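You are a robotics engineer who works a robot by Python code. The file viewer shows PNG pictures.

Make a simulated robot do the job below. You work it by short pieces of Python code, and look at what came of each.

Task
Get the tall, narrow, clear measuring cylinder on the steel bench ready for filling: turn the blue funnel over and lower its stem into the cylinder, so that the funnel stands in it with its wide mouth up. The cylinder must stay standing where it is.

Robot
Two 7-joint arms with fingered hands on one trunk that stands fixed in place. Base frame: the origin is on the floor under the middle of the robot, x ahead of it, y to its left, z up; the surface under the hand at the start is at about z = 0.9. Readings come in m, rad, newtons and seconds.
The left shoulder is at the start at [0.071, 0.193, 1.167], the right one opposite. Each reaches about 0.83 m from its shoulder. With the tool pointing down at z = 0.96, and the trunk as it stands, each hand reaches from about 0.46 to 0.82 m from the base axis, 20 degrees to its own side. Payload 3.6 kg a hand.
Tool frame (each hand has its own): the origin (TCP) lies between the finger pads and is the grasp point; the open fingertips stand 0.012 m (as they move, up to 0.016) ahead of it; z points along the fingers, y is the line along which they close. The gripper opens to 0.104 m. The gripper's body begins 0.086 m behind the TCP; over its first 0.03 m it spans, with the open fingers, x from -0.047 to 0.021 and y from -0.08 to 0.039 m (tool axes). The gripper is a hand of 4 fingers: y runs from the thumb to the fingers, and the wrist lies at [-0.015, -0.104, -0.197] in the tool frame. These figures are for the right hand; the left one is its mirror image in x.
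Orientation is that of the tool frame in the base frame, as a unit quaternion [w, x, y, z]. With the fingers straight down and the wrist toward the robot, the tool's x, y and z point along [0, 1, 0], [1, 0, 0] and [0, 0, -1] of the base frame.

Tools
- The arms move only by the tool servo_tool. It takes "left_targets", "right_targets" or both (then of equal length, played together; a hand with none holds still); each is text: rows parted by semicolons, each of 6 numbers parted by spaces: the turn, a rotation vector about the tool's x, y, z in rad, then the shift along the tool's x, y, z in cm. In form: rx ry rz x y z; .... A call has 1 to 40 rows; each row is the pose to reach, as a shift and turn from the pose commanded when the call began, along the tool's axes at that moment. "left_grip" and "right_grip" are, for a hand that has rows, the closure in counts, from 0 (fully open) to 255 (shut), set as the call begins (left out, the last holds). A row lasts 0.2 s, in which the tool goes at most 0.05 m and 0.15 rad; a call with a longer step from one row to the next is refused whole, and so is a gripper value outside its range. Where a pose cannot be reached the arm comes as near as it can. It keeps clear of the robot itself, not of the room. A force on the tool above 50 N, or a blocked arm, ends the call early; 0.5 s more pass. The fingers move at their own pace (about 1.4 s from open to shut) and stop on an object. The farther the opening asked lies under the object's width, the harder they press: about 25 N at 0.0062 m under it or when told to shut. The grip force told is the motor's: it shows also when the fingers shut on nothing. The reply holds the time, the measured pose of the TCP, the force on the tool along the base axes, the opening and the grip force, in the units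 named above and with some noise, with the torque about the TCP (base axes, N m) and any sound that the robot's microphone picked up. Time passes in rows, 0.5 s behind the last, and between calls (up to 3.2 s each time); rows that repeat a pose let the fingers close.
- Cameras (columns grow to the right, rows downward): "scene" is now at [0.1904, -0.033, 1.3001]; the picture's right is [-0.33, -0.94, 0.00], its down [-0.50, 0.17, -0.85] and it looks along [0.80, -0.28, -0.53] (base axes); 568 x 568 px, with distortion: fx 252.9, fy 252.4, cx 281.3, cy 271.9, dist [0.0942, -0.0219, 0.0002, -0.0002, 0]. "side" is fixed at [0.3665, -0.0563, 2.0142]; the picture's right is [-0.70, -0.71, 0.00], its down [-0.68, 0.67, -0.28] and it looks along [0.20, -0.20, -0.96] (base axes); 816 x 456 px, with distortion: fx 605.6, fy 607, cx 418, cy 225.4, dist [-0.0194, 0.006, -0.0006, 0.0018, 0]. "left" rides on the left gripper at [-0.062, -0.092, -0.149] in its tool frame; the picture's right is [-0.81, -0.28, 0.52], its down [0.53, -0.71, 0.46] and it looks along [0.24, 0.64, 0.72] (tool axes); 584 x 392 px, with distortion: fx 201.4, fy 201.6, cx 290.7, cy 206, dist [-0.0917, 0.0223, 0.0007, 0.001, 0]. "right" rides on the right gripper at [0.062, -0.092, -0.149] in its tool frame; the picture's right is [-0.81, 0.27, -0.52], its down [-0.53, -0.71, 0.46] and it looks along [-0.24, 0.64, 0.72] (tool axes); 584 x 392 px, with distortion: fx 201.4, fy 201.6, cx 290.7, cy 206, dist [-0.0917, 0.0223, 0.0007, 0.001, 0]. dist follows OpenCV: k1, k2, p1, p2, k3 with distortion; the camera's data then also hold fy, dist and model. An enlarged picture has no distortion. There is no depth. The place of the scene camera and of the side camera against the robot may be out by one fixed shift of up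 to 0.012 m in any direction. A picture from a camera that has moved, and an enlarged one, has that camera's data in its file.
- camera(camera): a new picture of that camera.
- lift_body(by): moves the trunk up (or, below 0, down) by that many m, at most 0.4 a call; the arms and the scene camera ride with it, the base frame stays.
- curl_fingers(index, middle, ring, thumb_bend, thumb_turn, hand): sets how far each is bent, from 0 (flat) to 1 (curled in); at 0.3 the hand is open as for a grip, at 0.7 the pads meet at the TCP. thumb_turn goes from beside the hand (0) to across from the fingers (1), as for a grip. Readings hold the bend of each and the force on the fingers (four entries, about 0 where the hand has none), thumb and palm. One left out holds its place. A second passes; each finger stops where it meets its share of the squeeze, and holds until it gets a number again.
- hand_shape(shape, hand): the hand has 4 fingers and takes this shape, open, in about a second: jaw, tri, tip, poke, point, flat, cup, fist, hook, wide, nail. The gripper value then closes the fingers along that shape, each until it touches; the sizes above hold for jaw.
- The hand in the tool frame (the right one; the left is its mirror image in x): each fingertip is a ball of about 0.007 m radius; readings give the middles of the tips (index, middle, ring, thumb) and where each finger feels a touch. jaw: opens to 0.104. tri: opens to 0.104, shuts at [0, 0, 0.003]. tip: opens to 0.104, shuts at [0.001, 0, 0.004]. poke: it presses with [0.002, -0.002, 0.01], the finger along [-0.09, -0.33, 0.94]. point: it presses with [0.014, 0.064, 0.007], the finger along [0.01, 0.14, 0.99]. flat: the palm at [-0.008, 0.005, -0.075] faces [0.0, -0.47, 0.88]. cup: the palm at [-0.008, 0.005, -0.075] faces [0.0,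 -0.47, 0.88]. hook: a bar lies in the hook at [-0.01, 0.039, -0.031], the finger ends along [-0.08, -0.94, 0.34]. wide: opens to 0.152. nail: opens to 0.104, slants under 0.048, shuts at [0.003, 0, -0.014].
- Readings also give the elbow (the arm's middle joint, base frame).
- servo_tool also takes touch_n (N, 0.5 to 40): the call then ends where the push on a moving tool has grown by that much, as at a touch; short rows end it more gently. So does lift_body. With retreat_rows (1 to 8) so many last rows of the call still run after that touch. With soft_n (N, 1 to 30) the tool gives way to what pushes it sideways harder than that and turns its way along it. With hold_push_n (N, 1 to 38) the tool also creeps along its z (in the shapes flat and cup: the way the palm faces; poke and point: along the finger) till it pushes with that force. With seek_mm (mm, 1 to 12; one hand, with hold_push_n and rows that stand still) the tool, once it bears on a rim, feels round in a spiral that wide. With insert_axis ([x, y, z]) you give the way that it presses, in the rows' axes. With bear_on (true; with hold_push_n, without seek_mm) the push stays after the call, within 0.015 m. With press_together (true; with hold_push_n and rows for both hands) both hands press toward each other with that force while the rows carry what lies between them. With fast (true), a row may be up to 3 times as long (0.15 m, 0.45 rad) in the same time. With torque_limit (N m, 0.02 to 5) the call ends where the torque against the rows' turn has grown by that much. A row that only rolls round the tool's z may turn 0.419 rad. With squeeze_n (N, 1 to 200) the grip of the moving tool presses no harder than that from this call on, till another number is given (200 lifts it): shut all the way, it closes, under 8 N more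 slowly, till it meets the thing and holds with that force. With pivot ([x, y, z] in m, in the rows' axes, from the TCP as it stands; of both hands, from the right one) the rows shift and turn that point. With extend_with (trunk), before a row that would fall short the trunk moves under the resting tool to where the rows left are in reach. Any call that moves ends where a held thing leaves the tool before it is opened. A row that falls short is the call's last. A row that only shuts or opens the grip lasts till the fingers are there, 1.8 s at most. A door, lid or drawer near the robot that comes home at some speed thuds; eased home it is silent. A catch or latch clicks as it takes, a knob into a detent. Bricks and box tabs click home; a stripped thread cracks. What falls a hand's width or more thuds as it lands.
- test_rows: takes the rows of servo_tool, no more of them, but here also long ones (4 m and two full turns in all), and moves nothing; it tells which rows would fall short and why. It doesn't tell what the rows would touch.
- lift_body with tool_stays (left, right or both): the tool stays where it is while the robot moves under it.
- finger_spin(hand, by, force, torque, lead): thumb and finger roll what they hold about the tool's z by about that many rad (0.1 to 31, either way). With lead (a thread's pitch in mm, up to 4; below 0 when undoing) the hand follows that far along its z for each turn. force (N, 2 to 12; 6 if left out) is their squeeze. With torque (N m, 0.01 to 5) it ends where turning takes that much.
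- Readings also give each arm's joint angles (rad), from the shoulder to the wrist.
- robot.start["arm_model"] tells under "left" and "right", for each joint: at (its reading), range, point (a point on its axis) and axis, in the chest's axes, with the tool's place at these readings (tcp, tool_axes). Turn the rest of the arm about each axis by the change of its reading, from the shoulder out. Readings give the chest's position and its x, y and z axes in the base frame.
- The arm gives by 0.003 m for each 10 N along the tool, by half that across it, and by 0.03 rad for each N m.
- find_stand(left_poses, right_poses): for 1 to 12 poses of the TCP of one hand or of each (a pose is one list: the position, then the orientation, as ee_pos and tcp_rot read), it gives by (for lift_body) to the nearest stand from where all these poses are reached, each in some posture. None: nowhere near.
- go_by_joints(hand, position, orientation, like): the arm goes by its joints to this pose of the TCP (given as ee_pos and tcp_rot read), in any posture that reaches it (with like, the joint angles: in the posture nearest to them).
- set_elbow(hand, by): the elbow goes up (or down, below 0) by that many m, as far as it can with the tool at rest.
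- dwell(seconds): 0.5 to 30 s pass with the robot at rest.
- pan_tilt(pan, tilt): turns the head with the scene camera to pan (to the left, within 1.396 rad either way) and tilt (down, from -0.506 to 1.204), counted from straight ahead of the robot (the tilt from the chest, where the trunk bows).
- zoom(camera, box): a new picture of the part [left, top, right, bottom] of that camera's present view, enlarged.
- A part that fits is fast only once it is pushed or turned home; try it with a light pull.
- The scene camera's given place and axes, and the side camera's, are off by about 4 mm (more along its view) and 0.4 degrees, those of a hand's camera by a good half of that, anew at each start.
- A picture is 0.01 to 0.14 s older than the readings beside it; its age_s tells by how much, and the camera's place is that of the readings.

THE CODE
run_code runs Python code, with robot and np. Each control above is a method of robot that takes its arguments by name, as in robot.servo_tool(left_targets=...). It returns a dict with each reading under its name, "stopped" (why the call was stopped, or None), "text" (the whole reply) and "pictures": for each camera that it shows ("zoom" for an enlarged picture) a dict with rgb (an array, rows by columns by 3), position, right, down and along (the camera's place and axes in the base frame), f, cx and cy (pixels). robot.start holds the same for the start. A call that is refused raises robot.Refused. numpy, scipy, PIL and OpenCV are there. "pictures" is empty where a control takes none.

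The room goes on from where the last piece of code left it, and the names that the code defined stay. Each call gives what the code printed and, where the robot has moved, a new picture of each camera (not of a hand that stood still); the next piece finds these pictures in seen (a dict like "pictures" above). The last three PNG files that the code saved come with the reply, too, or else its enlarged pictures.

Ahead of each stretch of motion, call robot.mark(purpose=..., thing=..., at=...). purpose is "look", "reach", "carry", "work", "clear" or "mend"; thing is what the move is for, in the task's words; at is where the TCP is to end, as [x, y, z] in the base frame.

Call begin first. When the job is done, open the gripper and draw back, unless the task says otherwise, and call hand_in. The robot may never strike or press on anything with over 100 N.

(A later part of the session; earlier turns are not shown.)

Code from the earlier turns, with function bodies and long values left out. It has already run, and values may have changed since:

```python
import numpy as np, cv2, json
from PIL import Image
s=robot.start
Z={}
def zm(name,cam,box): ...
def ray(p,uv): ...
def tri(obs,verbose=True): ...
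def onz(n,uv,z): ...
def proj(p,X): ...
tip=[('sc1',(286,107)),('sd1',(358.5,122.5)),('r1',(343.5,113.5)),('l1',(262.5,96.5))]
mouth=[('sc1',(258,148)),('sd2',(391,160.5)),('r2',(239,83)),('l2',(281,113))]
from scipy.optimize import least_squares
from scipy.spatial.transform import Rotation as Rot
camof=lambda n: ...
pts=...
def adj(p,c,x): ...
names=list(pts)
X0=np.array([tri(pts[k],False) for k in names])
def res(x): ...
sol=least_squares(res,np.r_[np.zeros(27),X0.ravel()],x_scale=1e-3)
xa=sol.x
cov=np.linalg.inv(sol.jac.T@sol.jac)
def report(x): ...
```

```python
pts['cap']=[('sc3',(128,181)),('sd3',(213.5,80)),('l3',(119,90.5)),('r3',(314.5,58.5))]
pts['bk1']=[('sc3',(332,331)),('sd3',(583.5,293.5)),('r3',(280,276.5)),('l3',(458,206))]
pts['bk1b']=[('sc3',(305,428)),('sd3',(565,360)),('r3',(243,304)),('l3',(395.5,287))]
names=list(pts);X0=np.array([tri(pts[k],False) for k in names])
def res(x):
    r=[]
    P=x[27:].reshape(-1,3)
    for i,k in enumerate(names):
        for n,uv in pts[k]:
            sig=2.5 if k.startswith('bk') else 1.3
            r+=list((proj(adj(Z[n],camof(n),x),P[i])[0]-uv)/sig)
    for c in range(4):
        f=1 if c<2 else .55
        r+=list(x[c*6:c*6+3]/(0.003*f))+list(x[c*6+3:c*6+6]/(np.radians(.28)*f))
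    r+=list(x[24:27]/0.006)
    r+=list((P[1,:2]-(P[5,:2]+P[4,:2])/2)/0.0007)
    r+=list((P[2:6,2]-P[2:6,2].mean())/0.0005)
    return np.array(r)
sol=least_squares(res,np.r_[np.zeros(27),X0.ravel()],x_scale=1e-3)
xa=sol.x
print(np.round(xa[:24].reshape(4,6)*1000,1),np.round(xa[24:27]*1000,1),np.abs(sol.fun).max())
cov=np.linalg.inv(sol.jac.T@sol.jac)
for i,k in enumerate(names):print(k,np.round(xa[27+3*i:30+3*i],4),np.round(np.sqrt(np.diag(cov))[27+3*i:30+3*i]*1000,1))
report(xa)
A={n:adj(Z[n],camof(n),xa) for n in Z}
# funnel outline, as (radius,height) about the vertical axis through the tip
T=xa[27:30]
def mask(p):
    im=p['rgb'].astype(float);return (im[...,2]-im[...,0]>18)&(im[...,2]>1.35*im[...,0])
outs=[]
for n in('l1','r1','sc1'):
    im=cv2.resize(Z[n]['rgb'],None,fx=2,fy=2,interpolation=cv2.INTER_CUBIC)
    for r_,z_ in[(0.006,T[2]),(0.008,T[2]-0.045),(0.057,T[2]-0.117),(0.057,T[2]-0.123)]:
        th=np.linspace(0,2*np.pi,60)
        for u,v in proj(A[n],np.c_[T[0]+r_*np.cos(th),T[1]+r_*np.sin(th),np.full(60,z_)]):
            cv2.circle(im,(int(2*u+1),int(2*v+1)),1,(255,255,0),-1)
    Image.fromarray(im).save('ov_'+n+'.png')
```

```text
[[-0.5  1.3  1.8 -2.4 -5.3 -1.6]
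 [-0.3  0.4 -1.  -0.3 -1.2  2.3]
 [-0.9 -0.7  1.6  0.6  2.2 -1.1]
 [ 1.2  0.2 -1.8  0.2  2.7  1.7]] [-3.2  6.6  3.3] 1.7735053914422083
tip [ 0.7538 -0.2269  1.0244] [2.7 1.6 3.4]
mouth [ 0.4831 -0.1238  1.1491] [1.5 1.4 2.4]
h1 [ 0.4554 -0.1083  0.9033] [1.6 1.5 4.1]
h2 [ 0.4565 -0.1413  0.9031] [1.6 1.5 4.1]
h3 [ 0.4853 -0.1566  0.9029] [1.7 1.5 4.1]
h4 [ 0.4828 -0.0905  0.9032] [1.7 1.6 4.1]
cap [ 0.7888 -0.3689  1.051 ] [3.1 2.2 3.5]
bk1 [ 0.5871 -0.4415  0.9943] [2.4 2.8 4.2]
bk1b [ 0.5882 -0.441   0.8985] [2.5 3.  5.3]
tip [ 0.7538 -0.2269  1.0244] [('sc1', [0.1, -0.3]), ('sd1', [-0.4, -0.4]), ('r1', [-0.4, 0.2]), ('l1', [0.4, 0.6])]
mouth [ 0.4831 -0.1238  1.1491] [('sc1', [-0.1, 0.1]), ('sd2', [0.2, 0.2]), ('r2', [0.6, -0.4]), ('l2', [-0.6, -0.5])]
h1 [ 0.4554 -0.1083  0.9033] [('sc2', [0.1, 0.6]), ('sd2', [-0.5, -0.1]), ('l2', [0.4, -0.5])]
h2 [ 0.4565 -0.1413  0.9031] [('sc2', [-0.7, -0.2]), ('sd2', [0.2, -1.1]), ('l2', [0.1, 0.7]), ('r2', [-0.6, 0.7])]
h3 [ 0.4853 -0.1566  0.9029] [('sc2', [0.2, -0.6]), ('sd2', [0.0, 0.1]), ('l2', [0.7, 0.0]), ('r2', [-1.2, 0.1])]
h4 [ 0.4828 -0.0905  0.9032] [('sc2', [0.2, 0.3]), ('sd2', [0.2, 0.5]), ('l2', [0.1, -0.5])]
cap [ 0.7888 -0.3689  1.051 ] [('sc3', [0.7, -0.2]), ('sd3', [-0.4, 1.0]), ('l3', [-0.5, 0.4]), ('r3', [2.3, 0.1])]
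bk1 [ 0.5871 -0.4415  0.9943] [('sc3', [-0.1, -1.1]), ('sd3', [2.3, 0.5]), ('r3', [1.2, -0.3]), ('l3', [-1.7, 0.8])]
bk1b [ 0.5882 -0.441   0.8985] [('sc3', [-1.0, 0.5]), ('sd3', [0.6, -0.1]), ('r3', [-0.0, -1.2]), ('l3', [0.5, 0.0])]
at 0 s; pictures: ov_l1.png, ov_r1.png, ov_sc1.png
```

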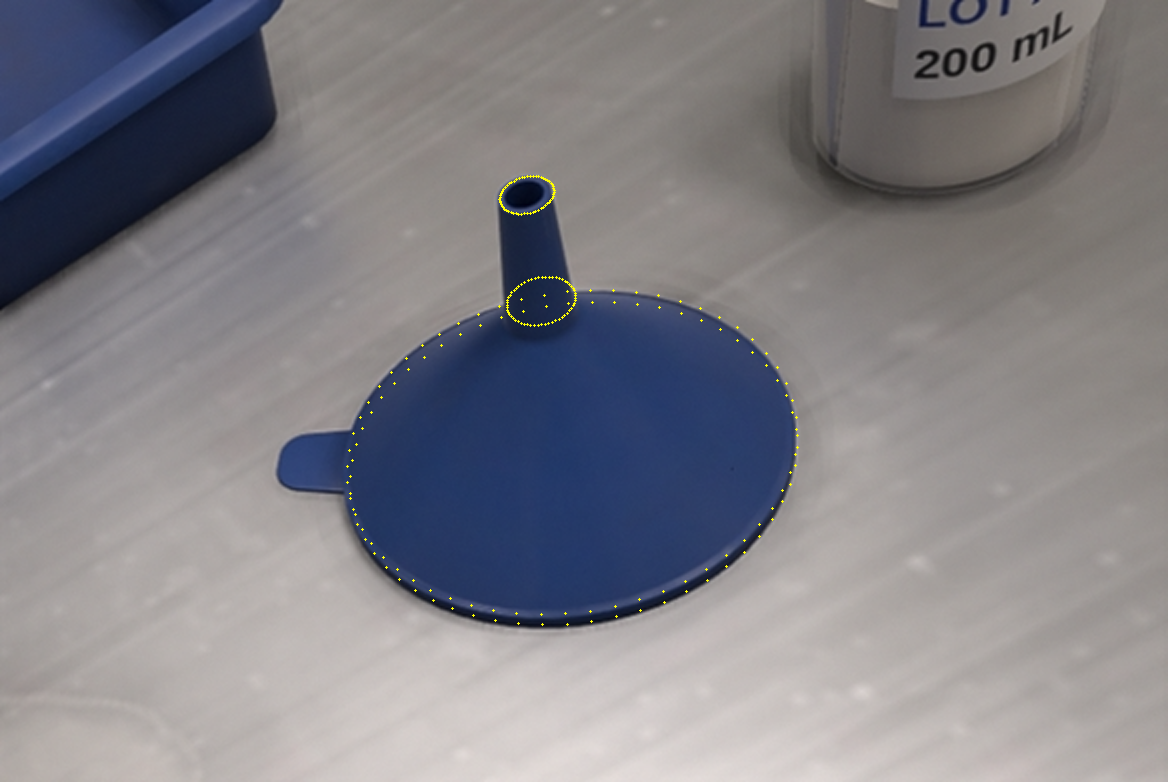

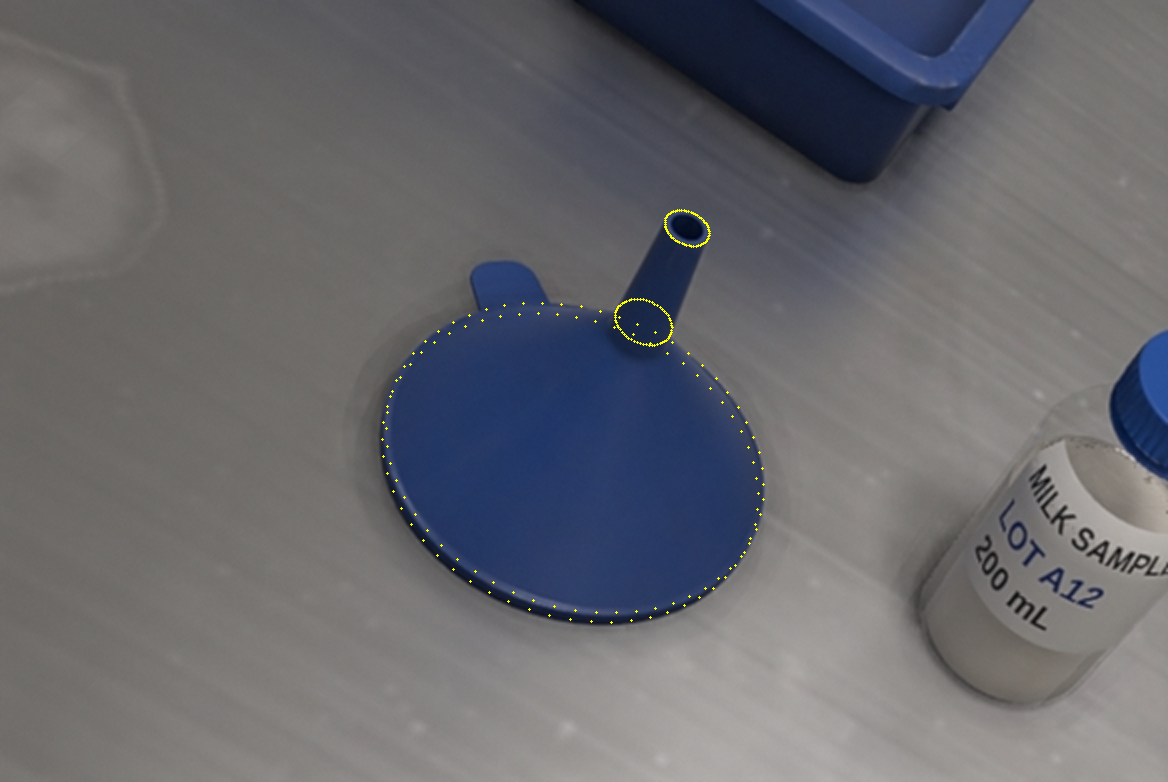

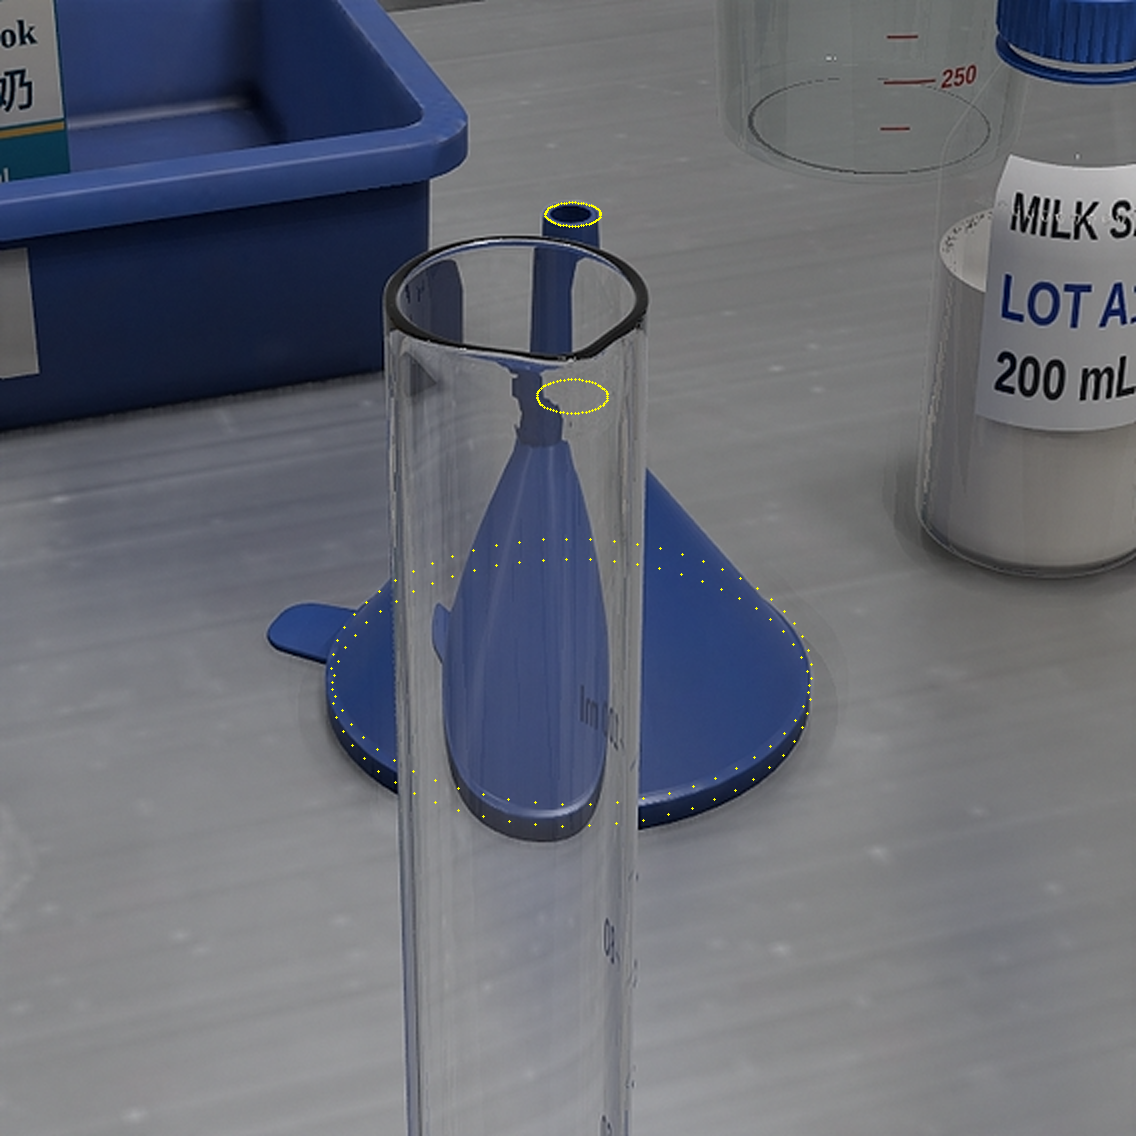

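```python
am=s['arm_model']['right']
q0=np.array(am['at']);rng=np.array(am['range']);PT=np.array(am['point']);AX=np.array(am['axis']);AX/=np.linalg.norm(AX,axis=1)[:,None]
tcp0=np.array(am['tcp']);Rt0=Rot.from_matrix(np.array(am['tool_axes']).T).as_matrix()
chest=[np.array(s['chest position']),np.array(s['chest axes']).T]
def fk(q,full=False):
    R=np.eye(3);t=np.zeros(3);js=[];axs=[]
    for i in range(7):
        js.append(R@PT[i]+t);axs.append(R@AX[i])
        Ri=Rot.from_rotvec(AX[i]*(q[i]-q0[i])).as_matrix()
        t=R@(PT[i]-Ri@PT[i])+t;R=R@Ri
    c,C=chest
    p=c+C@(R@tcp0+t);Rr=C@R@Rt0
    if full:return p,Rr,np.array(js)@C.T+c,np.array(axs)@C.T
    return p,Rr
p,R,js,axs=fk(q0,True);print(p,np.round(R,3),np.round(js,3),sep='\n')
def ik(p,R,q,w=0.02):
    q=q.copy()
    for it in range(60):
        pc,Rc,js,axs=fk(q,True)
        e=np.r_[p-pc,0.3*Rot.from_matrix(R@Rc.T).as_rotvec()]
        J=np.vstack([np.cross(axs,pc-js).T,0.3*axs.T])
        dq=J.T@np.linalg.solve(J@J.T+1e-4*np.eye(6),e)
        if it<3:
            mid=rng.mean(1);half=(rng[:,1]-rng[:,0])/2
            g=-((q-mid)/half)**3*w
            dq+=(np.eye(7)-np.linalg.pinv(J)@J)@g
        q=np.clip(q+dq*min(1,0.3/max(1e-9,np.abs(dq).max())),rng[:,0],rng[:,1])
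        if np.linalg.norm(e)<1e-5 and it>3:break
    return q,np.linalg.norm(e)
def ori(head,alpha,roll):
    # roll 0: index down (pick-up); roll 180: index up
    a=np.radians(alpha)
    R0=np.array([[-np.sin(a),0,-np.cos(a)],[0,1,0],[np.cos(a),0,-np.sin(a)]]).T
    return Rot.from_euler('z',head,degrees=True).as_matrix()@Rot.from_euler('x',roll,degrees=True).as_matrix()@R0
print(np.linalg.det(ori(0,15,0)),np.round(ori(0,0,90),2))
from scipy.spatial.transform import Slerp
def q2R(q):return Rot.from_quat([q[1],q[2],q[3],q[0]]).as_matrix()
Ps,Rs=np.array(s['right_ee_pos']),q2R(s['right_tcp_rot'])
def follow(path,q):
    out=[]
    for p,R in path:
        q,e=ik(p,R,q);out.append((q,e))
    return out
def lin(p0,R0,p1,R1,n):
    sl=Slerp([0,1],Rot.from_matrix([R0,R1]))
    return [(p0+(p1-p0)*t,sl(t).as_matrix()) for t in np.linspace(0,1,n+1)[1:]]
G=np.array([0.754,-0.227,0.982]);M=np.array([0.483,-0.124,1.149])
for h0,h1 in[(-15,80),(0,80),(0,100),(-10,60)]:
    path=lin(Ps,Rs,G,ori(h0,15,0),20)
    path+=lin(G,ori(h0,15,0),G+[-.02,0,.12],ori(h0,15,0),3)
    a=G+[-.02,0,.12];b=M+[0,0,.07]
    path+=[(a+(b-a)*t,ori(h0+(h1-h0)*t,15,180*t)) for t in np.linspace(0,1,25)[1:]]
    o=follow(path,q0);print(h0,h1)
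    for i in list(range(3,len(o),4))+[len(o)-1]:
        js=fk(o[i][0],True)[2]
        print(i,np.round(o[i][0],2),round(o[i][1],4),'elbow',np.round(js[3],2),'wrist',np.round(js[5],2))
```

```text
[ 0.42466352 -0.3651      1.35144294]
[[-0.  1.  0.]
 [ 1.  0.  0.]
 [-0.  0. -1.]]
[[ 0.069 -0.124  1.166]
 [ 0.069 -0.192  1.166]
 [ 0.071 -0.266  1.223]
 [ 0.097 -0.428  1.371]
 [ 0.166 -0.429  1.438]
 [ 0.32  -0.38   1.549]
 [ 0.353 -0.38   1.505]]
0.9999999999999999 [[ 0.  0.  1.]
 [ 1.  0.  0.]
 [-0.  1.  0.]]
-15 80
3 [ 0.37  2.13  0.66  1.73  1.84 -1.19  0.21] 0.0 elbow [ 0.11 -0.45  1.34] wrist [ 0.36 -0.34  1.46]
7 [ 0.19  2.11  0.62  1.92  1.47 -0.83  0.23] 0.0 elbow [ 0.14 -0.45  1.33] wrist [ 0.39 -0.31  1.36]
11 [-0.13  2.16  0.63  1.94  0.87 -0.56  0.43] 0.0 elbow [ 0.2  -0.44  1.3 ] wrist [ 0.44 -0.29  1.25]
15 [-0.62  2.2   0.88  1.77  0.18 -0.42  0.6 ] 0.0 elbow [ 0.26 -0.43  1.24] wrist [ 0.49 -0.28  1.15]
19 [-1.15  2.32  1.3   1.38 -0.62 -0.2   0.83] 0.0011 elbow [ 0.3  -0.4   1.14] wrist [ 0.55 -0.28  1.05]
23 [-0.81  2.19  1.16  1.59 -0.38 -0.12  0.81] 0.0 elbow [ 0.27 -0.43  1.21] wrist [ 0.52 -0.3   1.16]
27 [-1.15  2.06  1.51  1.57  0.88  0.41 -0.23] 0.0 elbow [ 0.24 -0.45  1.15] wrist [ 0.51 -0.34  1.11]
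31 [-1.15  2.06  1.38  1.56  1.09  0.83  0.06] 0.0 elbow [ 0.24 -0.45  1.15] wrist [ 0.5  -0.35  1.07]
35 [-1.14  2.05  1.29  1.68  1.33  1.02  0.37] 0.0 elbow [ 0.24 -0.45  1.15] wrist [ 0.48 -0.32  1.05]
39 [-1.06  1.99  1.21  1.92  1.58  0.98  0.68] 0.0 elbow [ 0.22 -0.47  1.16] wrist [ 0.43 -0.29  1.06]
43 [-0.9   1.85  1.14  2.19  1.83  0.72  1.  ] 0.0 elbow [ 0.18 -0.48  1.17] wrist [ 0.38 -0.28  1.1 ]
46 [-0.71  1.74  1.13  2.31  2.05  0.35  1.24] 0.0 elbow [ 0.15 -0.5   1.18] wrist [ 0.35 -0.29  1.15]
0 80
3 [ 0.38  2.09  0.67  1.74  1.84 -1.17  0.16] 0.0 elbow [ 0.11 -0.45  1.33] wrist [ 0.35 -0.35  1.45]
7 [ 0.19  2.03  0.63  1.92  1.53 -0.77  0.08] 0.0 elbow [ 0.14 -0.46  1.3 ] wrist [ 0.39 -0.33  1.35]
11 [-0.14  2.06  0.64  1.9   1.03 -0.37  0.14] 0.0 elbow [ 0.18 -0.46  1.28] wrist [ 0.44 -0.32  1.24]
15 [-0.75  2.09  1.05  1.67  0.4  -0.1   0.21] 0.0 elbow [ 0.24 -0.45  1.21] wrist [ 0.49 -0.32  1.14]
19 [-1.15  2.32  1.29  1.18  0.44  0.32 -0.28] 0.0034 elbow [ 0.3  -0.4   1.14] wrist [ 0.57 -0.33  1.05]
23 [-0.78  2.21  1.07  1.39  0.45  0.36 -0.02] 0.0 elbow [ 0.27 -0.43  1.21] wrist [ 0.54 -0.35  1.16]
27 [-0.95  2.15  1.19  1.34  0.72  0.77  0.07] 0.0 elbow [ 0.26 -0.44  1.18] wrist [ 0.54 -0.38  1.11]
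31 [-1.03  2.15  1.19  1.38  0.99  1.04  0.3 ] 0.0 elbow [ 0.26 -0.44  1.16] wrist [ 0.53 -0.37  1.07]
35 [-1.05  2.11  1.16  1.57  1.25  1.12  0.57] 0.0 elbow [ 0.25 -0.45  1.16] wrist [ 0.5  -0.34  1.05]
39 [-0.98  2.01  1.1   1.87  1.51  1.02  0.82] 0.0 elbow [ 0.23 -0.46  1.17] wrist [ 0.44 -0.3   1.06]
43 [-0.81  1.87  1.04  2.16  1.77  0.73  1.08] 0.0 elbow [ 0.18 -0.48  1.18] wrist [ 0.38 -0.29  1.1 ]
46 [-0.62  1.74  1.03  2.31  2.03  0.36  1.26] 0.0 elbow [ 0.15 -0.49  1.19] wrist [ 0.35 -0.29  1.15]
0 100
3 [ 0.38  2.09  0.67  1.74  1.84 -1.17  0.16] 0.0 elbow [ 0.11 -0.45  1.33] wrist [ 0.35 -0.35  1.45]
7 [ 0.19  2.03  0.63  1.92  1.53 -0.77  0.08] 0.0 elbow [ 0.14 -0.46  1.3 ] wrist [ 0.39 -0.33  1.35]
11 [-0.14  2.06  0.64  1.9   1.03 -0.37  0.14] 0.0 elbow [ 0.18 -0.46  1.28] wrist [ 0.44 -0.32  1.24]
15 [-0.75  2.09  1.05  1.67  0.4  -0.1   0.21] 0.0 elbow [ 0.24 -0.45  1.21] wrist [ 0.49 -0.32  1.14]
19 [-1.15  2.32  1.29  1.18  0.44  0.32 -0.28] 0.0034 elbow [ 0.3  -0.4   1.14] wrist [ 0.57 -0.33  1.05]
23 [-0.77  2.22  1.06  1.37  0.45  0.38 -0.02] 0.0 elbow [ 0.27 -0.43  1.21] wrist [ 0.55 -0.35  1.16]
27 [-0.93  2.2   1.14  1.24  0.69  0.9   0.14] 0.0 elbow [ 0.27 -0.43  1.18] wrist [ 0.55 -0.39  1.11]
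31 [-1.02  2.23  1.14  1.2   0.92  1.21  0.48] 0.0 elbow [ 0.28 -0.42  1.17] wrist [ 0.55 -0.38  1.07]
35 [-1.02  2.2   1.11  1.37  1.13  1.27  0.84] 0.0 elbow [ 0.27 -0.43  1.16] wrist [ 0.53 -0.35  1.05]
39 [-0.92  2.1   1.02  1.66  1.28  1.13  1.22] 0.0 elbow [ 0.25 -0.45  1.18] wrist [ 0.48 -0.33  1.06]
43 [-0.68  1.97  0.88  1.92  1.26  0.84  1.75] 0.0 elbow [ 0.21 -0.47  1.2 ] wrist [ 0.43 -0.32  1.1 ]
46 [-0.37  1.92  0.69  2.02  0.98  0.63  2.42] 0.0 elbow [ 0.18 -0.48  1.23] wrist [ 0.41 -0.33  1.15]
-10 60
3 [ 0.38  2.12  0.67  1.73  1.84 -1.19  0.19] 0.0 elbow [ 0.11 -0.45  1.34] wrist [ 0.36 -0.34  1.45]
7 [ 0.19  2.08  0.62  1.92  1.49 -0.81  0.18] 0.0 elbow [ 0.14 -0.46  1.32] wrist [ 0.39 -0.31  1.35]
11 [-0.13  2.12  0.64  1.93  0.9  -0.5   0.35] 0.0 elbow [ 0.19 -0.45  1.3 ] wrist [ 0.44 -0.3   1.25]
15 [-0.67  2.15  0.95  1.74  0.2  -0.32  0.52] 0.0 elbow [ 0.25 -0.44  1.23] wrist [ 0.49 -0.29  1.15]
19 [-1.15  2.27  1.52  1.37 -0.73 -0.04  0.8 ] 0.1051 elbow [ 0.29 -0.41  1.15] wrist [ 0.56 -0.3   1.12]
23 [-0.92  2.16  1.31  1.55 -0.55  0.01  0.91] 0.0 elbow [ 0.27 -0.44  1.19] wrist [ 0.52 -0.31  1.16]
27 [-1.15  2.06  1.51  1.58  0.89  0.41 -0.25] 0.0 elbow [ 0.24 -0.45  1.15] wrist [ 0.51 -0.34  1.11]
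31 [-1.15  2.04  1.38  1.64  1.22  0.78 -0.11] 0.0 elbow [ 0.24 -0.46  1.15] wrist [ 0.49 -0.34  1.07]
35 [-1.14  2.03  1.29  1.8   1.52  1.    0.1 ] 0.0 elbow [ 0.23 -0.46  1.15] wrist [ 0.46 -0.3   1.05]
39 [-1.1   1.98  1.24  2.06  1.84  1.06  0.28] 0.0 elbow [ 0.22 -0.47  1.15] wrist [ 0.41 -0.26  1.06]
43 [-0.97  1.9   1.2   2.36  2.27  1.    0.43] 0.0 elbow [ 0.2  -0.48  1.17] wrist [ 0.34 -0.24  1.1 ]
46 [-0.77  1.8   1.19  2.51  2.74  0.86  0.49] 0.0166 elbow [ 0.17 -0.49  1.19] wrist [ 0.31 -0.24  1.15]
at 0 s; pictures: none, as the robot has not moved
```

```python
cmd=[Ps.copy(),Rs.copy()]
def rows(path,base=None):
    p0,R0=base or cmd;out=[];prev=np.zeros(3)
    for p,R in path:
        rv=Rot.from_matrix(R0.T@R).as_rotvec();n=np.linalg.norm(rv)
        if n>2.5:
            alt=rv*(n-2*np.pi)/n
            if np.linalg.norm(alt-prev)<np.linalg.norm(rv-prev):rv=alt
        prev=rv
        out.append(' '.join('%.4f'%v for v in np.r_[rv,100*R0.T@(p-p0)]))
    return '; '.join(out)
def steps(path,base=None):
    pr=base or cmd;m=[]
    for p,R in path:
        m.append((np.linalg.norm(p-pr[0]),Rot.from_matrix(pr[1].T@R).magnitude()));pr=(p,R)
    return np.round(np.max(m,0),3)
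def ease(n,k=0.25):
    t=(np.arange(n)+.5)/n;v=np.minimum(1,np.minimum(t,1-t)/k);v=np.sin(v*np.pi/2)
    return np.cumsum(v)/v.sum()
def bez(P,t):
    P=[np.array(p,float) for p in P]
    while len(P)>1:P=[a+(b-a)*t for a,b in zip(P[:-1],P[1:])]
    return P[0]
print('tray corners',[np.round(onz(A['side0'],uv,0.965),3) for uv in[(290,112),(163,225)]])
print('beaker 2',tri([(A['sc3'],(492,298)),(A['sdh'],(148,92))]))
obst={'cyl':(M[:2],0.016,1.149),'bottle':(np.array([.789,-.369]),.03,1.052),'bk1':(np.array([.587,-.4415]),.036,.995),'bk2':(np.array([.572,-.578]),.036,.995),'table':None}
hand=[((0.006,0.059,0.003),.008),((-.028,.06,0),.008),((0,-.06,.002),.008),((0,-.055,-.025),.012),((0,-.035,-.06),.025),((.006,.06,-.03),.012),((-.033,.06,-.03),.012),((-.012,.015,-.07),.037),((-.015,-.02,-.1),.04),((-.015,-.055,-.135),.045),((.062,-.1,-.158),.028),((-.015,-.104,-.197),.06)]
def clear(path,q,extra=[]):
    best={k:(9,) for k in obst}
    for i,(p,R) in enumerate(path):
        q,e=ik(p,R,q);js=fk(q,True)[2]
        S=[(p+R@np.array(c),r) for c,r in hand+extra]+[(js[3]+(js[5]-js[3])*t,.065) for t in np.linspace(0,.8,6)]
        for j,(c,r) in enumerate(S):
            for k,o in obst.items():
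                if o is None:d=c[2]-r-0.9
                else:d=np.hypot(max(0,np.linalg.norm(c[:2]-o[0])-o[1]),max(0,c[2]-o[2]))-r
                if d<best[k][0]:best[k]=(round(d,3),i,j)
    print(best,'end q',np.round(q,2));return q
H0,AL,H1=-10,15,90
Rg=ori(H0,AL,0)
pre=G-0.05*Rg[:,2]+[0,0,0.025]
sl=Slerp([0,1],Rot.from_matrix([Rs,Rg]))
reach=[(bez([Ps,Ps+[.08,.05,-.10],pre+[-.06,0,.07],pre],t),sl(t).as_matrix()) for t in ease(19)]
print(steps(reach));qa=clear(reach+lin(pre,Rg,G,Rg,3),q0)
hov=M+[0,0,0.075]
def flip_path(G,hov,n=34):
    out=[]
    for t in ease(n,.2):
        u=np.clip((t-0.10)/0.9,0,1);u=u*0.6+0.4*(3*u*u-2*u**3)
        out.append((bez([G,G+[0,0,.26],hov+[.19,-.11,.11],hov+[0,0,.0]],t),ori(H0+(H1-H0)*u,AL,180*u)))
    return out
fp=flip_path(G,hov);print(steps(fp,(G,Rg)));clear(fp,qa)
tp=reach[1::2]+[reach[-1],(G,Rg)]+fp[1::2]+[(M+[0,0,.013],ori(H1,AL,180)),(M+[0,-.1,.0],ori(H1,AL,180))]
print(len(tp))
print(robot.test_rows(right_targets=rows(tp))['text'])
```

```text
tray corners [array([ 0.918, -0.248,  0.965]), array([0.909, 0.066, 0.965])]
[ 0.5864 -0.5984  0.9941] [array([-0.8, -0.7,  0.2]), array([ 0.8,  0.7, -0.2])]
beaker 2 [ 0.58635681 -0.59839831  0.99410594]
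[0.034 0.118]
{'cyl': (np.float64(0.067), 13, 9), 'bottle': (np.float64(0.055), 21, 2), 'bk1': (np.float64(0.064), 21, 11), 'bk2': (np.float64(0.186), 21, 17), 'table': (np.float64(0.035), 21, 10)} end q [-1.15  2.3   1.41  1.34 -1.33 -0.08  1.46]
[0.022 0.165]
{'cyl': (np.float64(0.031), 33, 7), 'bottle': (np.float64(0.055), 0, 2), 'bk1': (np.float64(0.066), 0, 11), 'bk2': (np.float64(0.155), 15, 17), 'table': (np.float64(0.038), 0, 10)} end q [-0.71  1.77  1.14  2.17  1.21  0.33  2.12]
30
every row is in reach
right fingertips at the last pose, as now bent (base frame): [[0.54, -0.223, 1.156], [0.541, -0.217, 1.14], [0.541, -0.217, 1.122], [0.423, -0.222, 1.15]]
at 0 s; pictures: scene, side
```

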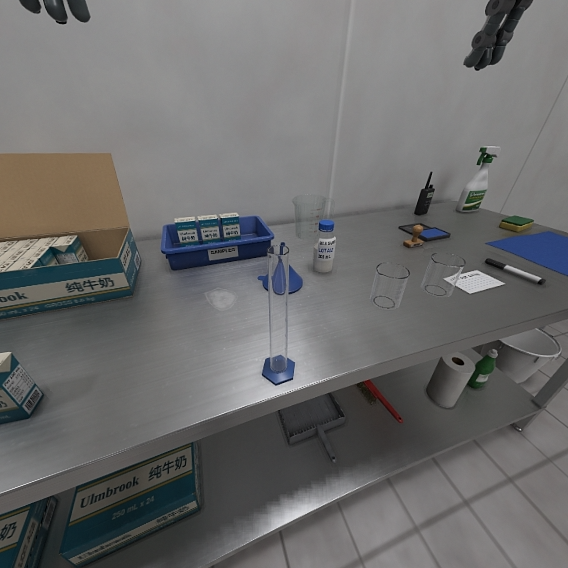

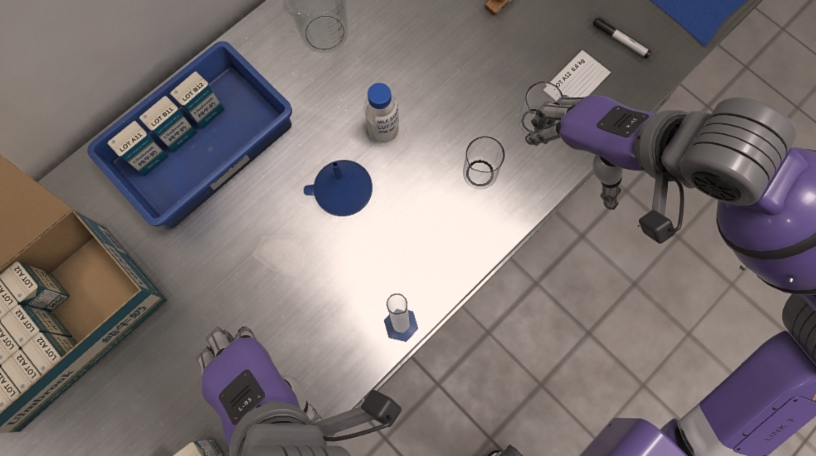

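```python
H0,AL,H1=-5,17,90
Rg=ori(H0,AL,0)
pre=G-0.045*Rg[:,2]+[0,0,0.015]
sl=Slerp([0,1],Rot.from_matrix([Rs,Rg]))
reach=[(bez([Ps,Ps+[.09,.04,-.09],pre+[-.06,0,.07],pre],t),sl(t).as_matrix()) for t in ease(18)]
print(steps(reach));qa=clear(reach+lin(pre,Rg,G,Rg,3),q0)
t=robot.test_rows(right_targets=rows(reach+[(G,Rg)]))['text'];print(t)
def show(r):
    global last
    last=r
    print('stopped',r['stopped'])
    print('\n'.join(l for l in r['text'].split('\n') if not l.startswith('left_')))
def move(path,**kw):
    r=robot.servo_tool(right_targets=rows(path),**kw)
    if r['stopped'] is None: cmd[0],cmd[1]=path[-1][0].copy(),path[-1][1].copy()
    else: cmd[0],cmd[1]=np.array(r['right_ee_pos']),q2R(r['right_tcp_rot'])
    show(r)
    print('pose error mm',np.round((np.array(r['right_ee_pos'])-path[-1][0])*1000,1),'deg',np.round(np.degrees(Rot.from_matrix(q2R(r['right_tcp_rot'])@path[-1][1].T).as_rotvec()),2))
    return r
if 'every row is in reach' in t:
    robot.mark(purpose='reach',thing='blue funnel',at=[float(v) for v in G])
    r=move(reach,squeeze_n=15)
```

```text
Traceback (most recent call last):
  File "code11", line 6, in <module>
    reach=[(bez([Ps,Ps+[.09,.04,-.09],pre+[-.06,0,.07],pre],t),sl(t).as_matrix()) for t in ease(18)]
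                                                               ~~^^^
ValueError: Interpolation times must be within the range [0, 1], both inclusive.
at 0 s; pictures: none, as the robot has not moved
```

```python
def ease(n,k=0.25):
    t=(np.arange(n)+.5)/n;v=np.minimum(1,np.minimum(t,1-t)/k);v=np.sin(v*np.pi/2)
    return np.clip(np.cumsum(v)/v.sum(),0,1)
reach=[(bez([Ps,Ps+[.09,.04,-.09],pre+[-.06,0,.07],pre],t),sl(t).as_matrix()) for t in ease(18)]
print(steps(reach));qa=clear(reach+lin(pre,Rg,G,Rg,3),q0)
t=robot.test_rows(right_targets=rows(reach+[(G,Rg)]))['text'];print(t)
def show(r):
    global last
    last=r
    print('stopped',r['stopped'])
    print('\n'.join(l for l in r['text'].split('\n') if not l.startswith('left_')))
def move(path,**kw):
    r=robot.servo_tool(right_targets=rows(path),**kw)
    if r['stopped'] is None: cmd[0],cmd[1]=path[-1][0].copy(),path[-1][1].copy()
    else: cmd[0],cmd[1]=np.array(r['right_ee_pos']),q2R(r['right_tcp_rot'])
    show(r)
    print('pose error mm',np.round((np.array(r['right_ee_pos'])-path[-1][0])*1000,1),'deg',np.round(np.degrees(Rot.from_matrix(q2R(r['right_tcp_rot'])@path[-1][1].T).as_rotvec()),2))
    return r
if 'every row is in reach' in t:
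    robot.mark(purpose='reach',thing='blue funnel',at=[float(v) for v in G])
    r=move(reach,squeeze_n=15)
```

```text
[0.037 0.127]
{'cyl': (np.float64(0.084), 12, 9), 'bottle': (np.float64(0.053), 20, 2), 'bk1': (np.float64(0.05), 20, 11), 'bk2': (np.float64(0.168), 20, 17), 'table': (np.float64(0.041), 20, 10)} end q [-1.15  2.31  1.36  1.26  0.38  0.16 -0.22]
every row is in reach
right fingertips at the last pose, as now bent (base frame): [[0.759, -0.17, 0.975], [0.765, -0.169, 0.991], [0.766, -0.169, 1.009], [0.749, -0.286, 0.982]]
stopped None
t: 4.1
right_ee_pos: [0.7087, -0.2223, 1.0115]
right_tcp_rot: [0.594, 0.033, 0.803, -0.026]
right_wrist_force: [0.4, 0.7, -0.9]
right_moment: [-0.02, -0.04, 0.01]
right_width: 0.1037
right_gripper_force: 0.0
right_shape: jaw
right_bend: [0.3, 0.3, 0.3, 0.3, 0.97]
right_finger forces: [0.1, 0.0, 0.0, 0.0, 0.0, 0.0]
right_fingertips: [[0.0066, 0.0573, 0.0039], [-0.0113, 0.0592, 0.0038], [-0.028, 0.0591, 0.0004], [-0.0001, -0.0588, 0.0018]]
right_joint angles: [-1.126, 2.155, 1.375, 1.55, -0.192, 0.014, 0.344]
right_elbow: [0.2672, -0.4397, 1.15]
right joints allow a turn about the tool's z of: [0.0, -0.698]
trunk travel left (down, up): [-0.4, 0.136]
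chest position: [0.0518, 0.0008, 1.1754]
chest axes: [[0.8808, 0.0, -0.4734], [0.0, 1.0, 0.0], [0.4734, 0.0, 0.8808]]
head pan, tilt: [-0.333, 0.557]
pose error mm [-2.4  0.9  1.3] deg [-0.14  0.02  0.19]
at 4 s; pictures: scene, right, side
```

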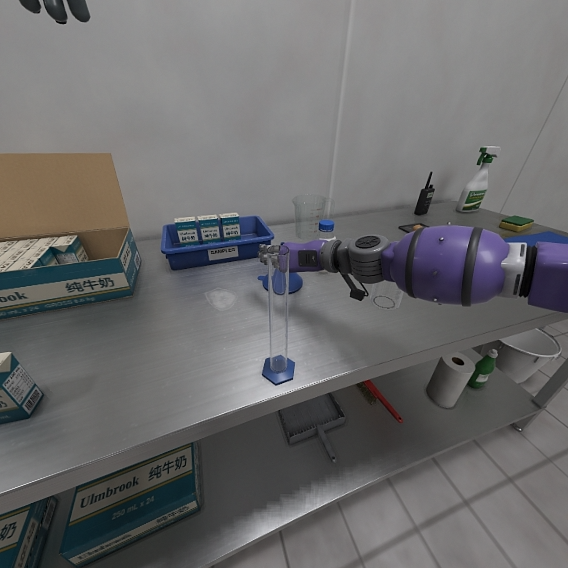

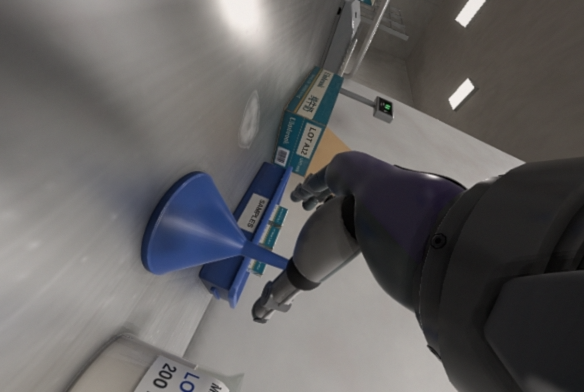

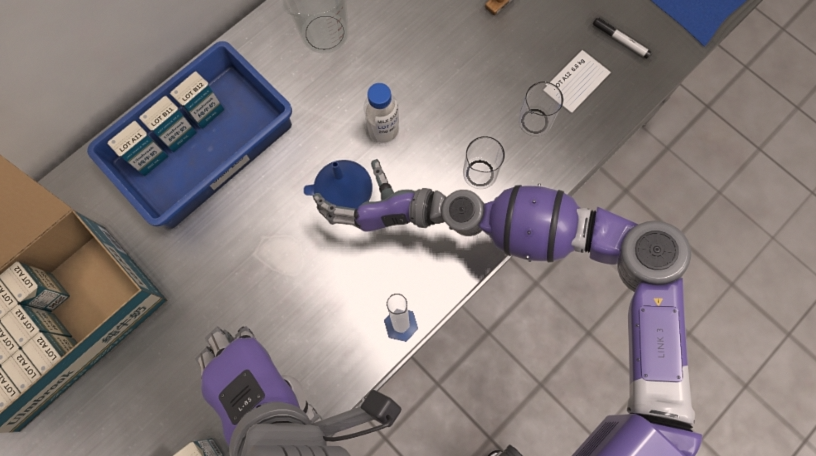

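```python
zm('r4','right',[130,150,350,335]);zm('sd4','side',[290,140,410,240]);zm('l4','left',[365,140,475,225])
for n in('r4','sd4','l4'):A[n]=adj(Z[n],camof(n),xa)
def adj_r(p,Rtool):
    # right camera's mount error, carried along with the tool
    q=dict(p);D=Rtool@Rs.T;R=Rot.from_rotvec(D@xa[15:18]).as_matrix()
    q['position']=p['position']+D@xa[12:15]
    for k in('right','down','along'):q[k]=R@p[k]
    return q
A['r4']=adj_r(Z['r4'],q2R(last['right_tcp_rot']))
prof=[(0.006,0),(0.008,0.050),(0.0575,0.120),(0.0575,0.126)]
def circ(c,u,r,n=72):
    a=np.cross(u,[.3,.5,.1]);a/=np.linalg.norm(a);b=np.cross(u,a);th=np.linspace(0,2*np.pi,n,endpoint=False)
    return c+r*(np.outer(np.cos(th),a)+np.outer(np.sin(th),b))
def overlay(n,tipp,u,tips=True,extra=[],k=2):
    p=A[n];im=cv2.resize(Z[n]['rgb'],None,fx=k,fy=k,interpolation=cv2.INTER_CUBIC)
    P=lambda uv:(int(round(k*(uv[0]+.5)-.5)),int(round(k*(uv[1]+.5)-.5)))
    for r_,h in prof:
        for uv in proj(p,circ(tipp+u*h,u,r_)):cv2.circle(im,P(uv),1,(255,255,0),-1)
    for X in extra:
        for uv in proj(p,X):cv2.circle(im,P(uv),1,(255,0,0),-1)
    if tips:
        R=q2R(last['right_tcp_rot'])
        for f in last['right_fingertips']:
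            X=np.array(last['right_ee_pos'])+R@np.array(f)
            cv2.circle(im,P(proj(p,X)[0]),int(k*p['f']*.007/((X-p['position'])@p['along'])),(0,255,0),1)
    Image.fromarray(im).save('ov_'+n+'.png')
for n in('r4','sd4','l4'):overlay(n,T,np.array([0,0,-1.]))
```

```text
r4 (391, 584, 3) {'position': array([ 0.5439, -0.301 ,  0.9961]), 'right': array([-0.234 ,  0.2991,  0.9252]), 'down': array([ 0.5289, -0.7593,  0.3792]), 'along': array([0.8158, 0.578 , 0.0195]), 'f': 394.9, 'cx': 402.9, 'cy': 117.0, 'age_s': 0.103}
sd4 (453, 816, 3) {'position': array([ 0.3665, -0.0563,  2.0142]), 'right': array([-0.7019, -0.7123,  0.    ]), 'down': array([-0.6836,  0.6737, -0.2807]), 'along': array([ 0.1999, -0.197 , -0.9598]), 'f': 2741.5, 'cx': 716.4, 'cy': 386.4, 'age_s': 0.089}
l4 (391, 584, 3) {'position': array([ 0.3922, -0.0243,  1.5232]), 'right': array([-0.2748, -0.8105, -0.5172]), 'down': array([-0.7129,  0.5327, -0.456 ]), 'along': array([ 0.6452,  0.2435, -0.7242]), 'f': 862.8, 'cx': -294.1, 'cy': 305.0, 'age_s': 0.096}
at 4 s; pictures: ov_r4.png, ov_sd4.png, ov_l4.png
```

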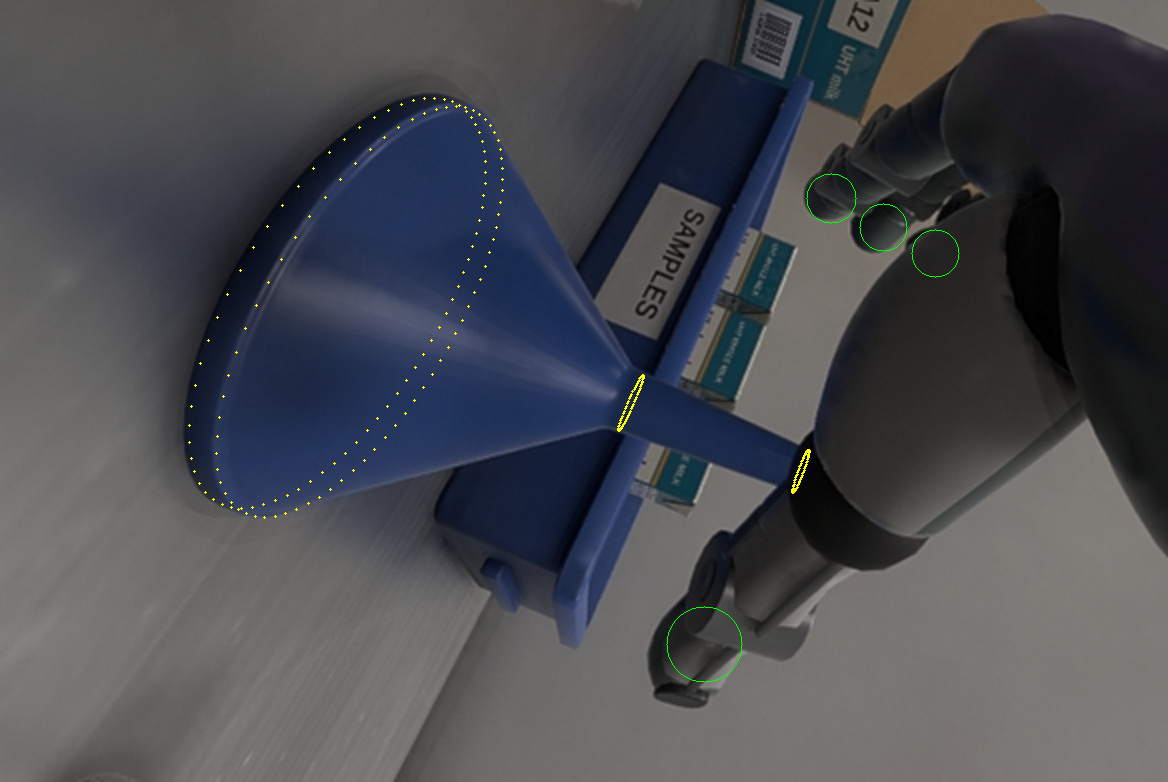

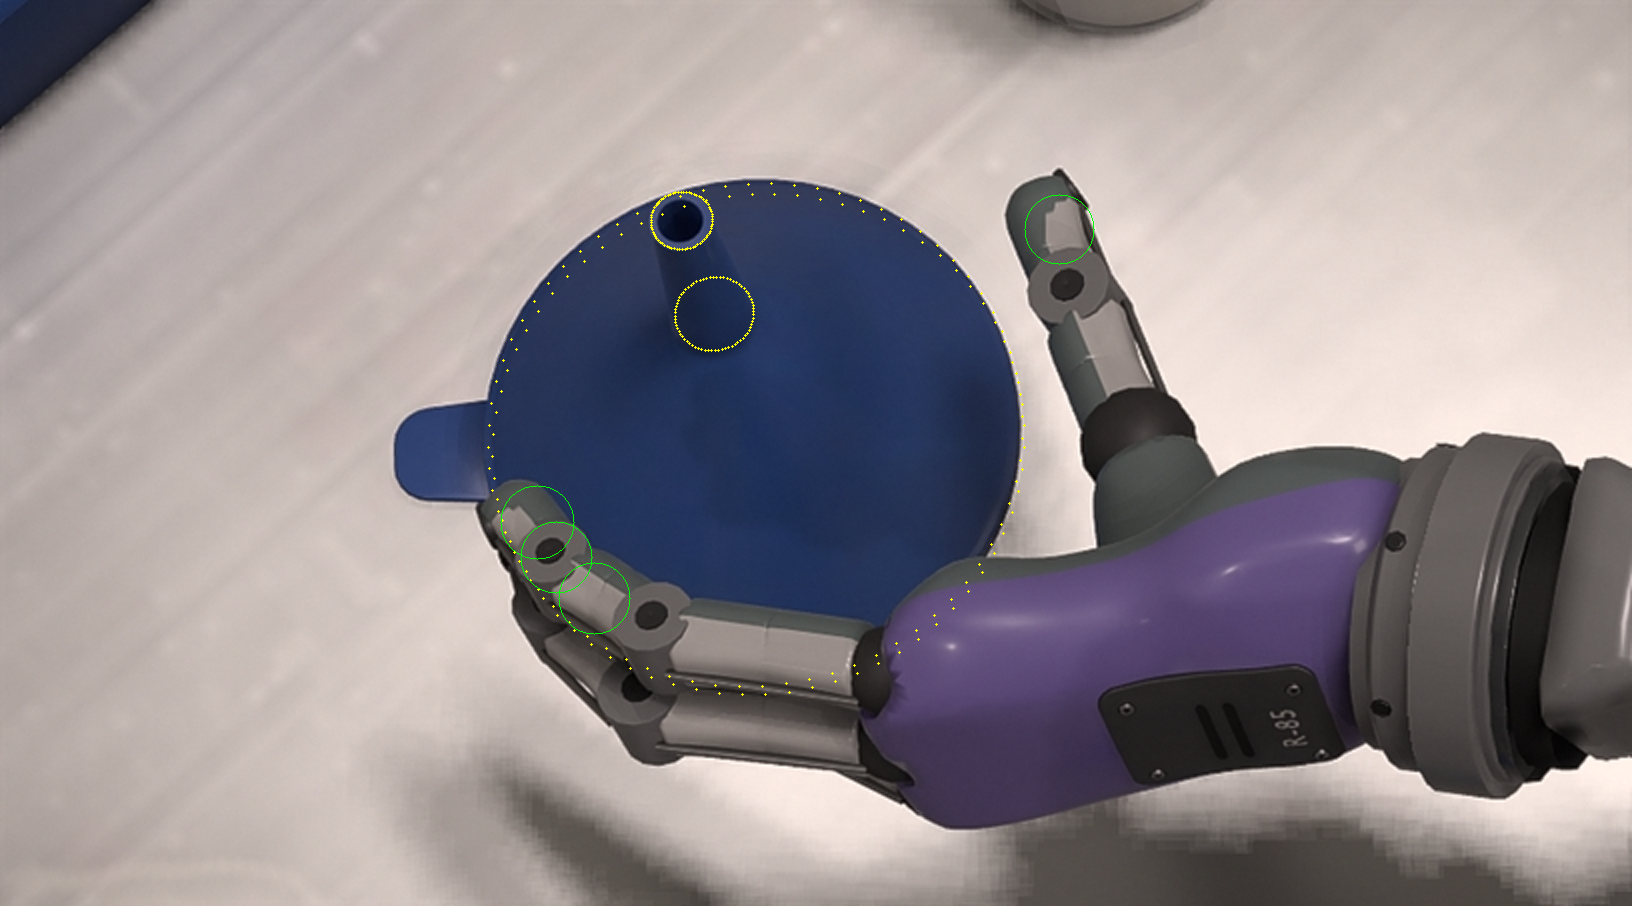

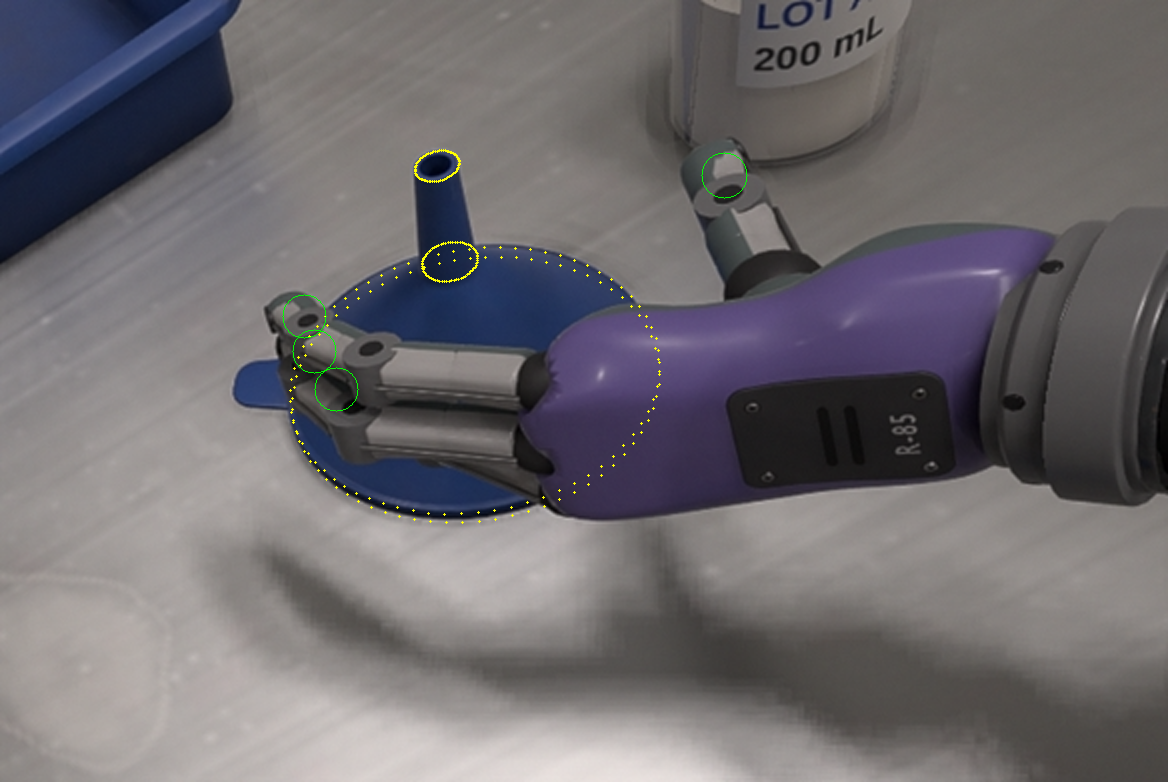

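```python
cmd[0]=np.array(last['right_ee_pos'])
pinch_w=np.array([0.7542,-0.2265,0.9808]);pinch_t=np.array([0.006,0,0.0032])
G=pinch_w-Rg@pinch_t;print(G)
p0=cmd[0].copy()
path=[(p0+(G-p0)*t,Rg) for t in ease(5,.4)]
robot.mark(purpose='reach',thing='blue funnel',at=[float(v) for v in G])
r=move(path)
r=robot.curl_fingers(index=0.55,thumb_bend=0.55,thumb_turn=0.92,hand='right');show(r)
zm('r5','right',[130,150,350,335]);zm('sd5','side',[290,140,410,240]);zm('l5','left',[365,140,475,225])
for n in('sd5','l5'):A[n]=adj(Z[n],camof(n),xa)
A['r5']=adj_r(Z['r5'],q2R(last['right_tcp_rot']))
prof=[(0.006,0),(0.008,0.052),(0.0575,0.120),(0.0575,0.126)]
for n in('r5','sd5','l5'):overlay(n,T,np.array([0,0,-1.]))
print('stem in tool',q2R(last['right_tcp_rot']).T@(pinch_w-np.array(last['right_ee_pos'])))
```

```text
[ 0.75289902 -0.22638618  0.98747342]
stopped None
t: 5.5
right_ee_pos: [0.7533, -0.226, 0.9865]
right_tcp_rot: [0.594, 0.033, 0.804, -0.027]
right_wrist_force: [-0.3, 1.0, 0.0]
right_moment: [0.0, 0.0, 0.02]
right_width: 0.1037
right_gripper_force: 0.0
right_shape: jaw
right_bend: [0.3, 0.3, 0.3, 0.3, 0.97]
right_finger forces: [0.1, 0.0, 0.0, 0.1, 0.1, 0.0]
right_fingertips: [[0.0066, 0.0573, 0.0039], [-0.0113, 0.0592, 0.0038], [-0.028, 0.0591, 0.0004], [-0.0001, -0.0588, 0.0018]]
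right_joint angles: [-1.18, 2.302, 1.377, 1.276, 0.279, 0.141, -0.12]
right_elbow: [0.2999, -0.406, 1.1395]
right joints allow a turn about the tool's z of: [0.0, -0.524]
trunk travel left (down, up): [-0.4, 0.136]
chest position: [0.0518, 0.0009, 1.1754]
chest axes: [[0.8808, 0.0, -0.4734], [0.0, 1.0, -0.0001], [0.4734, 0.0, 0.8808]]
head pan, tilt: [-0.333, 0.557]
pose error mm [ 0.4  0.4 -1. ] deg [-0.23  0.1   0.12]
stopped None
t: 6.8
right_ee_pos: [0.7531, -0.2262, 0.9865]
right_tcp_rot: [0.594, 0.033, 0.804, -0.027]
right_wrist_force: [0.2, 0.1, -0.8]
right_mean force: [0.1, 0.35, 0.03]
right_moment: [0.03, -0.02, -0.03]
right_width: 0.0586
right_gripper_force: 0.1
right_shape: fingers
right_bend: [0.39, 0.3, 0.3, 0.53, 0.94]
right_finger forces: [0.0, 0.1, 0.0, 0.0, 0.0, 0.0]
right_fingertips: [[0.0071, 0.044, 0.0069], [-0.0113, 0.0592, 0.0038], [-0.028, 0.0591, 0.0004], [0.0107, -0.0298, 0.0042]]
right_joint angles: [-1.18, 2.302, 1.377, 1.278, 0.276, 0.138, -0.119]
right_elbow: [0.2987, -0.4054, 1.1379]
trunk travel left (down, up): [-0.4, 0.136]
chest position: [0.0518, 0.0008, 1.1754]
chest axes: [[0.8808, 0.0, -0.4734], [0.0, 1.0, 0.0], [0.4734, 0.0, 0.8808]]
head pan, tilt: [-0.333, 0.557]
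r5 (391, 584, 3) {'position': array([ 0.5862, -0.3036,  0.9718]), 'right': array([-0.2318,  0.2982,  0.9259]), 'down': array([ 0.5275, -0.7611,  0.3772]), 'along': array([0.8173, 0.5759, 0.0191]), 'f': 394.9, 'cx': 402.9, 'cy': 117.0, 'age_s': 0.085}
sd5 (453, 816, 3) {'position': array([ 0.3665, -0.0563,  2.0142]), 'right': array([-0.7019, -0.7123,  0.    ]), 'down': array([-0.6836,  0.6737, -0.2807]), 'along': array([ 0.1999, -0.197 , -0.9598]), 'f': 2741.5, 'cx': 716.4, 'cy': 386.4, 'age_s': 0.104}
l5 (391, 584, 3) {'position': array([ 0.3922, -0.0242,  1.5232]), 'right': array([-0.2749, -0.8105, -0.5173]), 'down': array([-0.713 ,  0.5328, -0.4559]), 'along': array([ 0.6451,  0.2435, -0.7243]), 'f': 862.8, 'cx': -294.1, 'cy': 305.0, 'age_s': 0.077}
stem in tool [ 0.00512021 -0.00018137  0.00274601]
at 7 s; pictures: scene, right, side, ov_r5.png, ov_sd5.png, ov_l5.png
```

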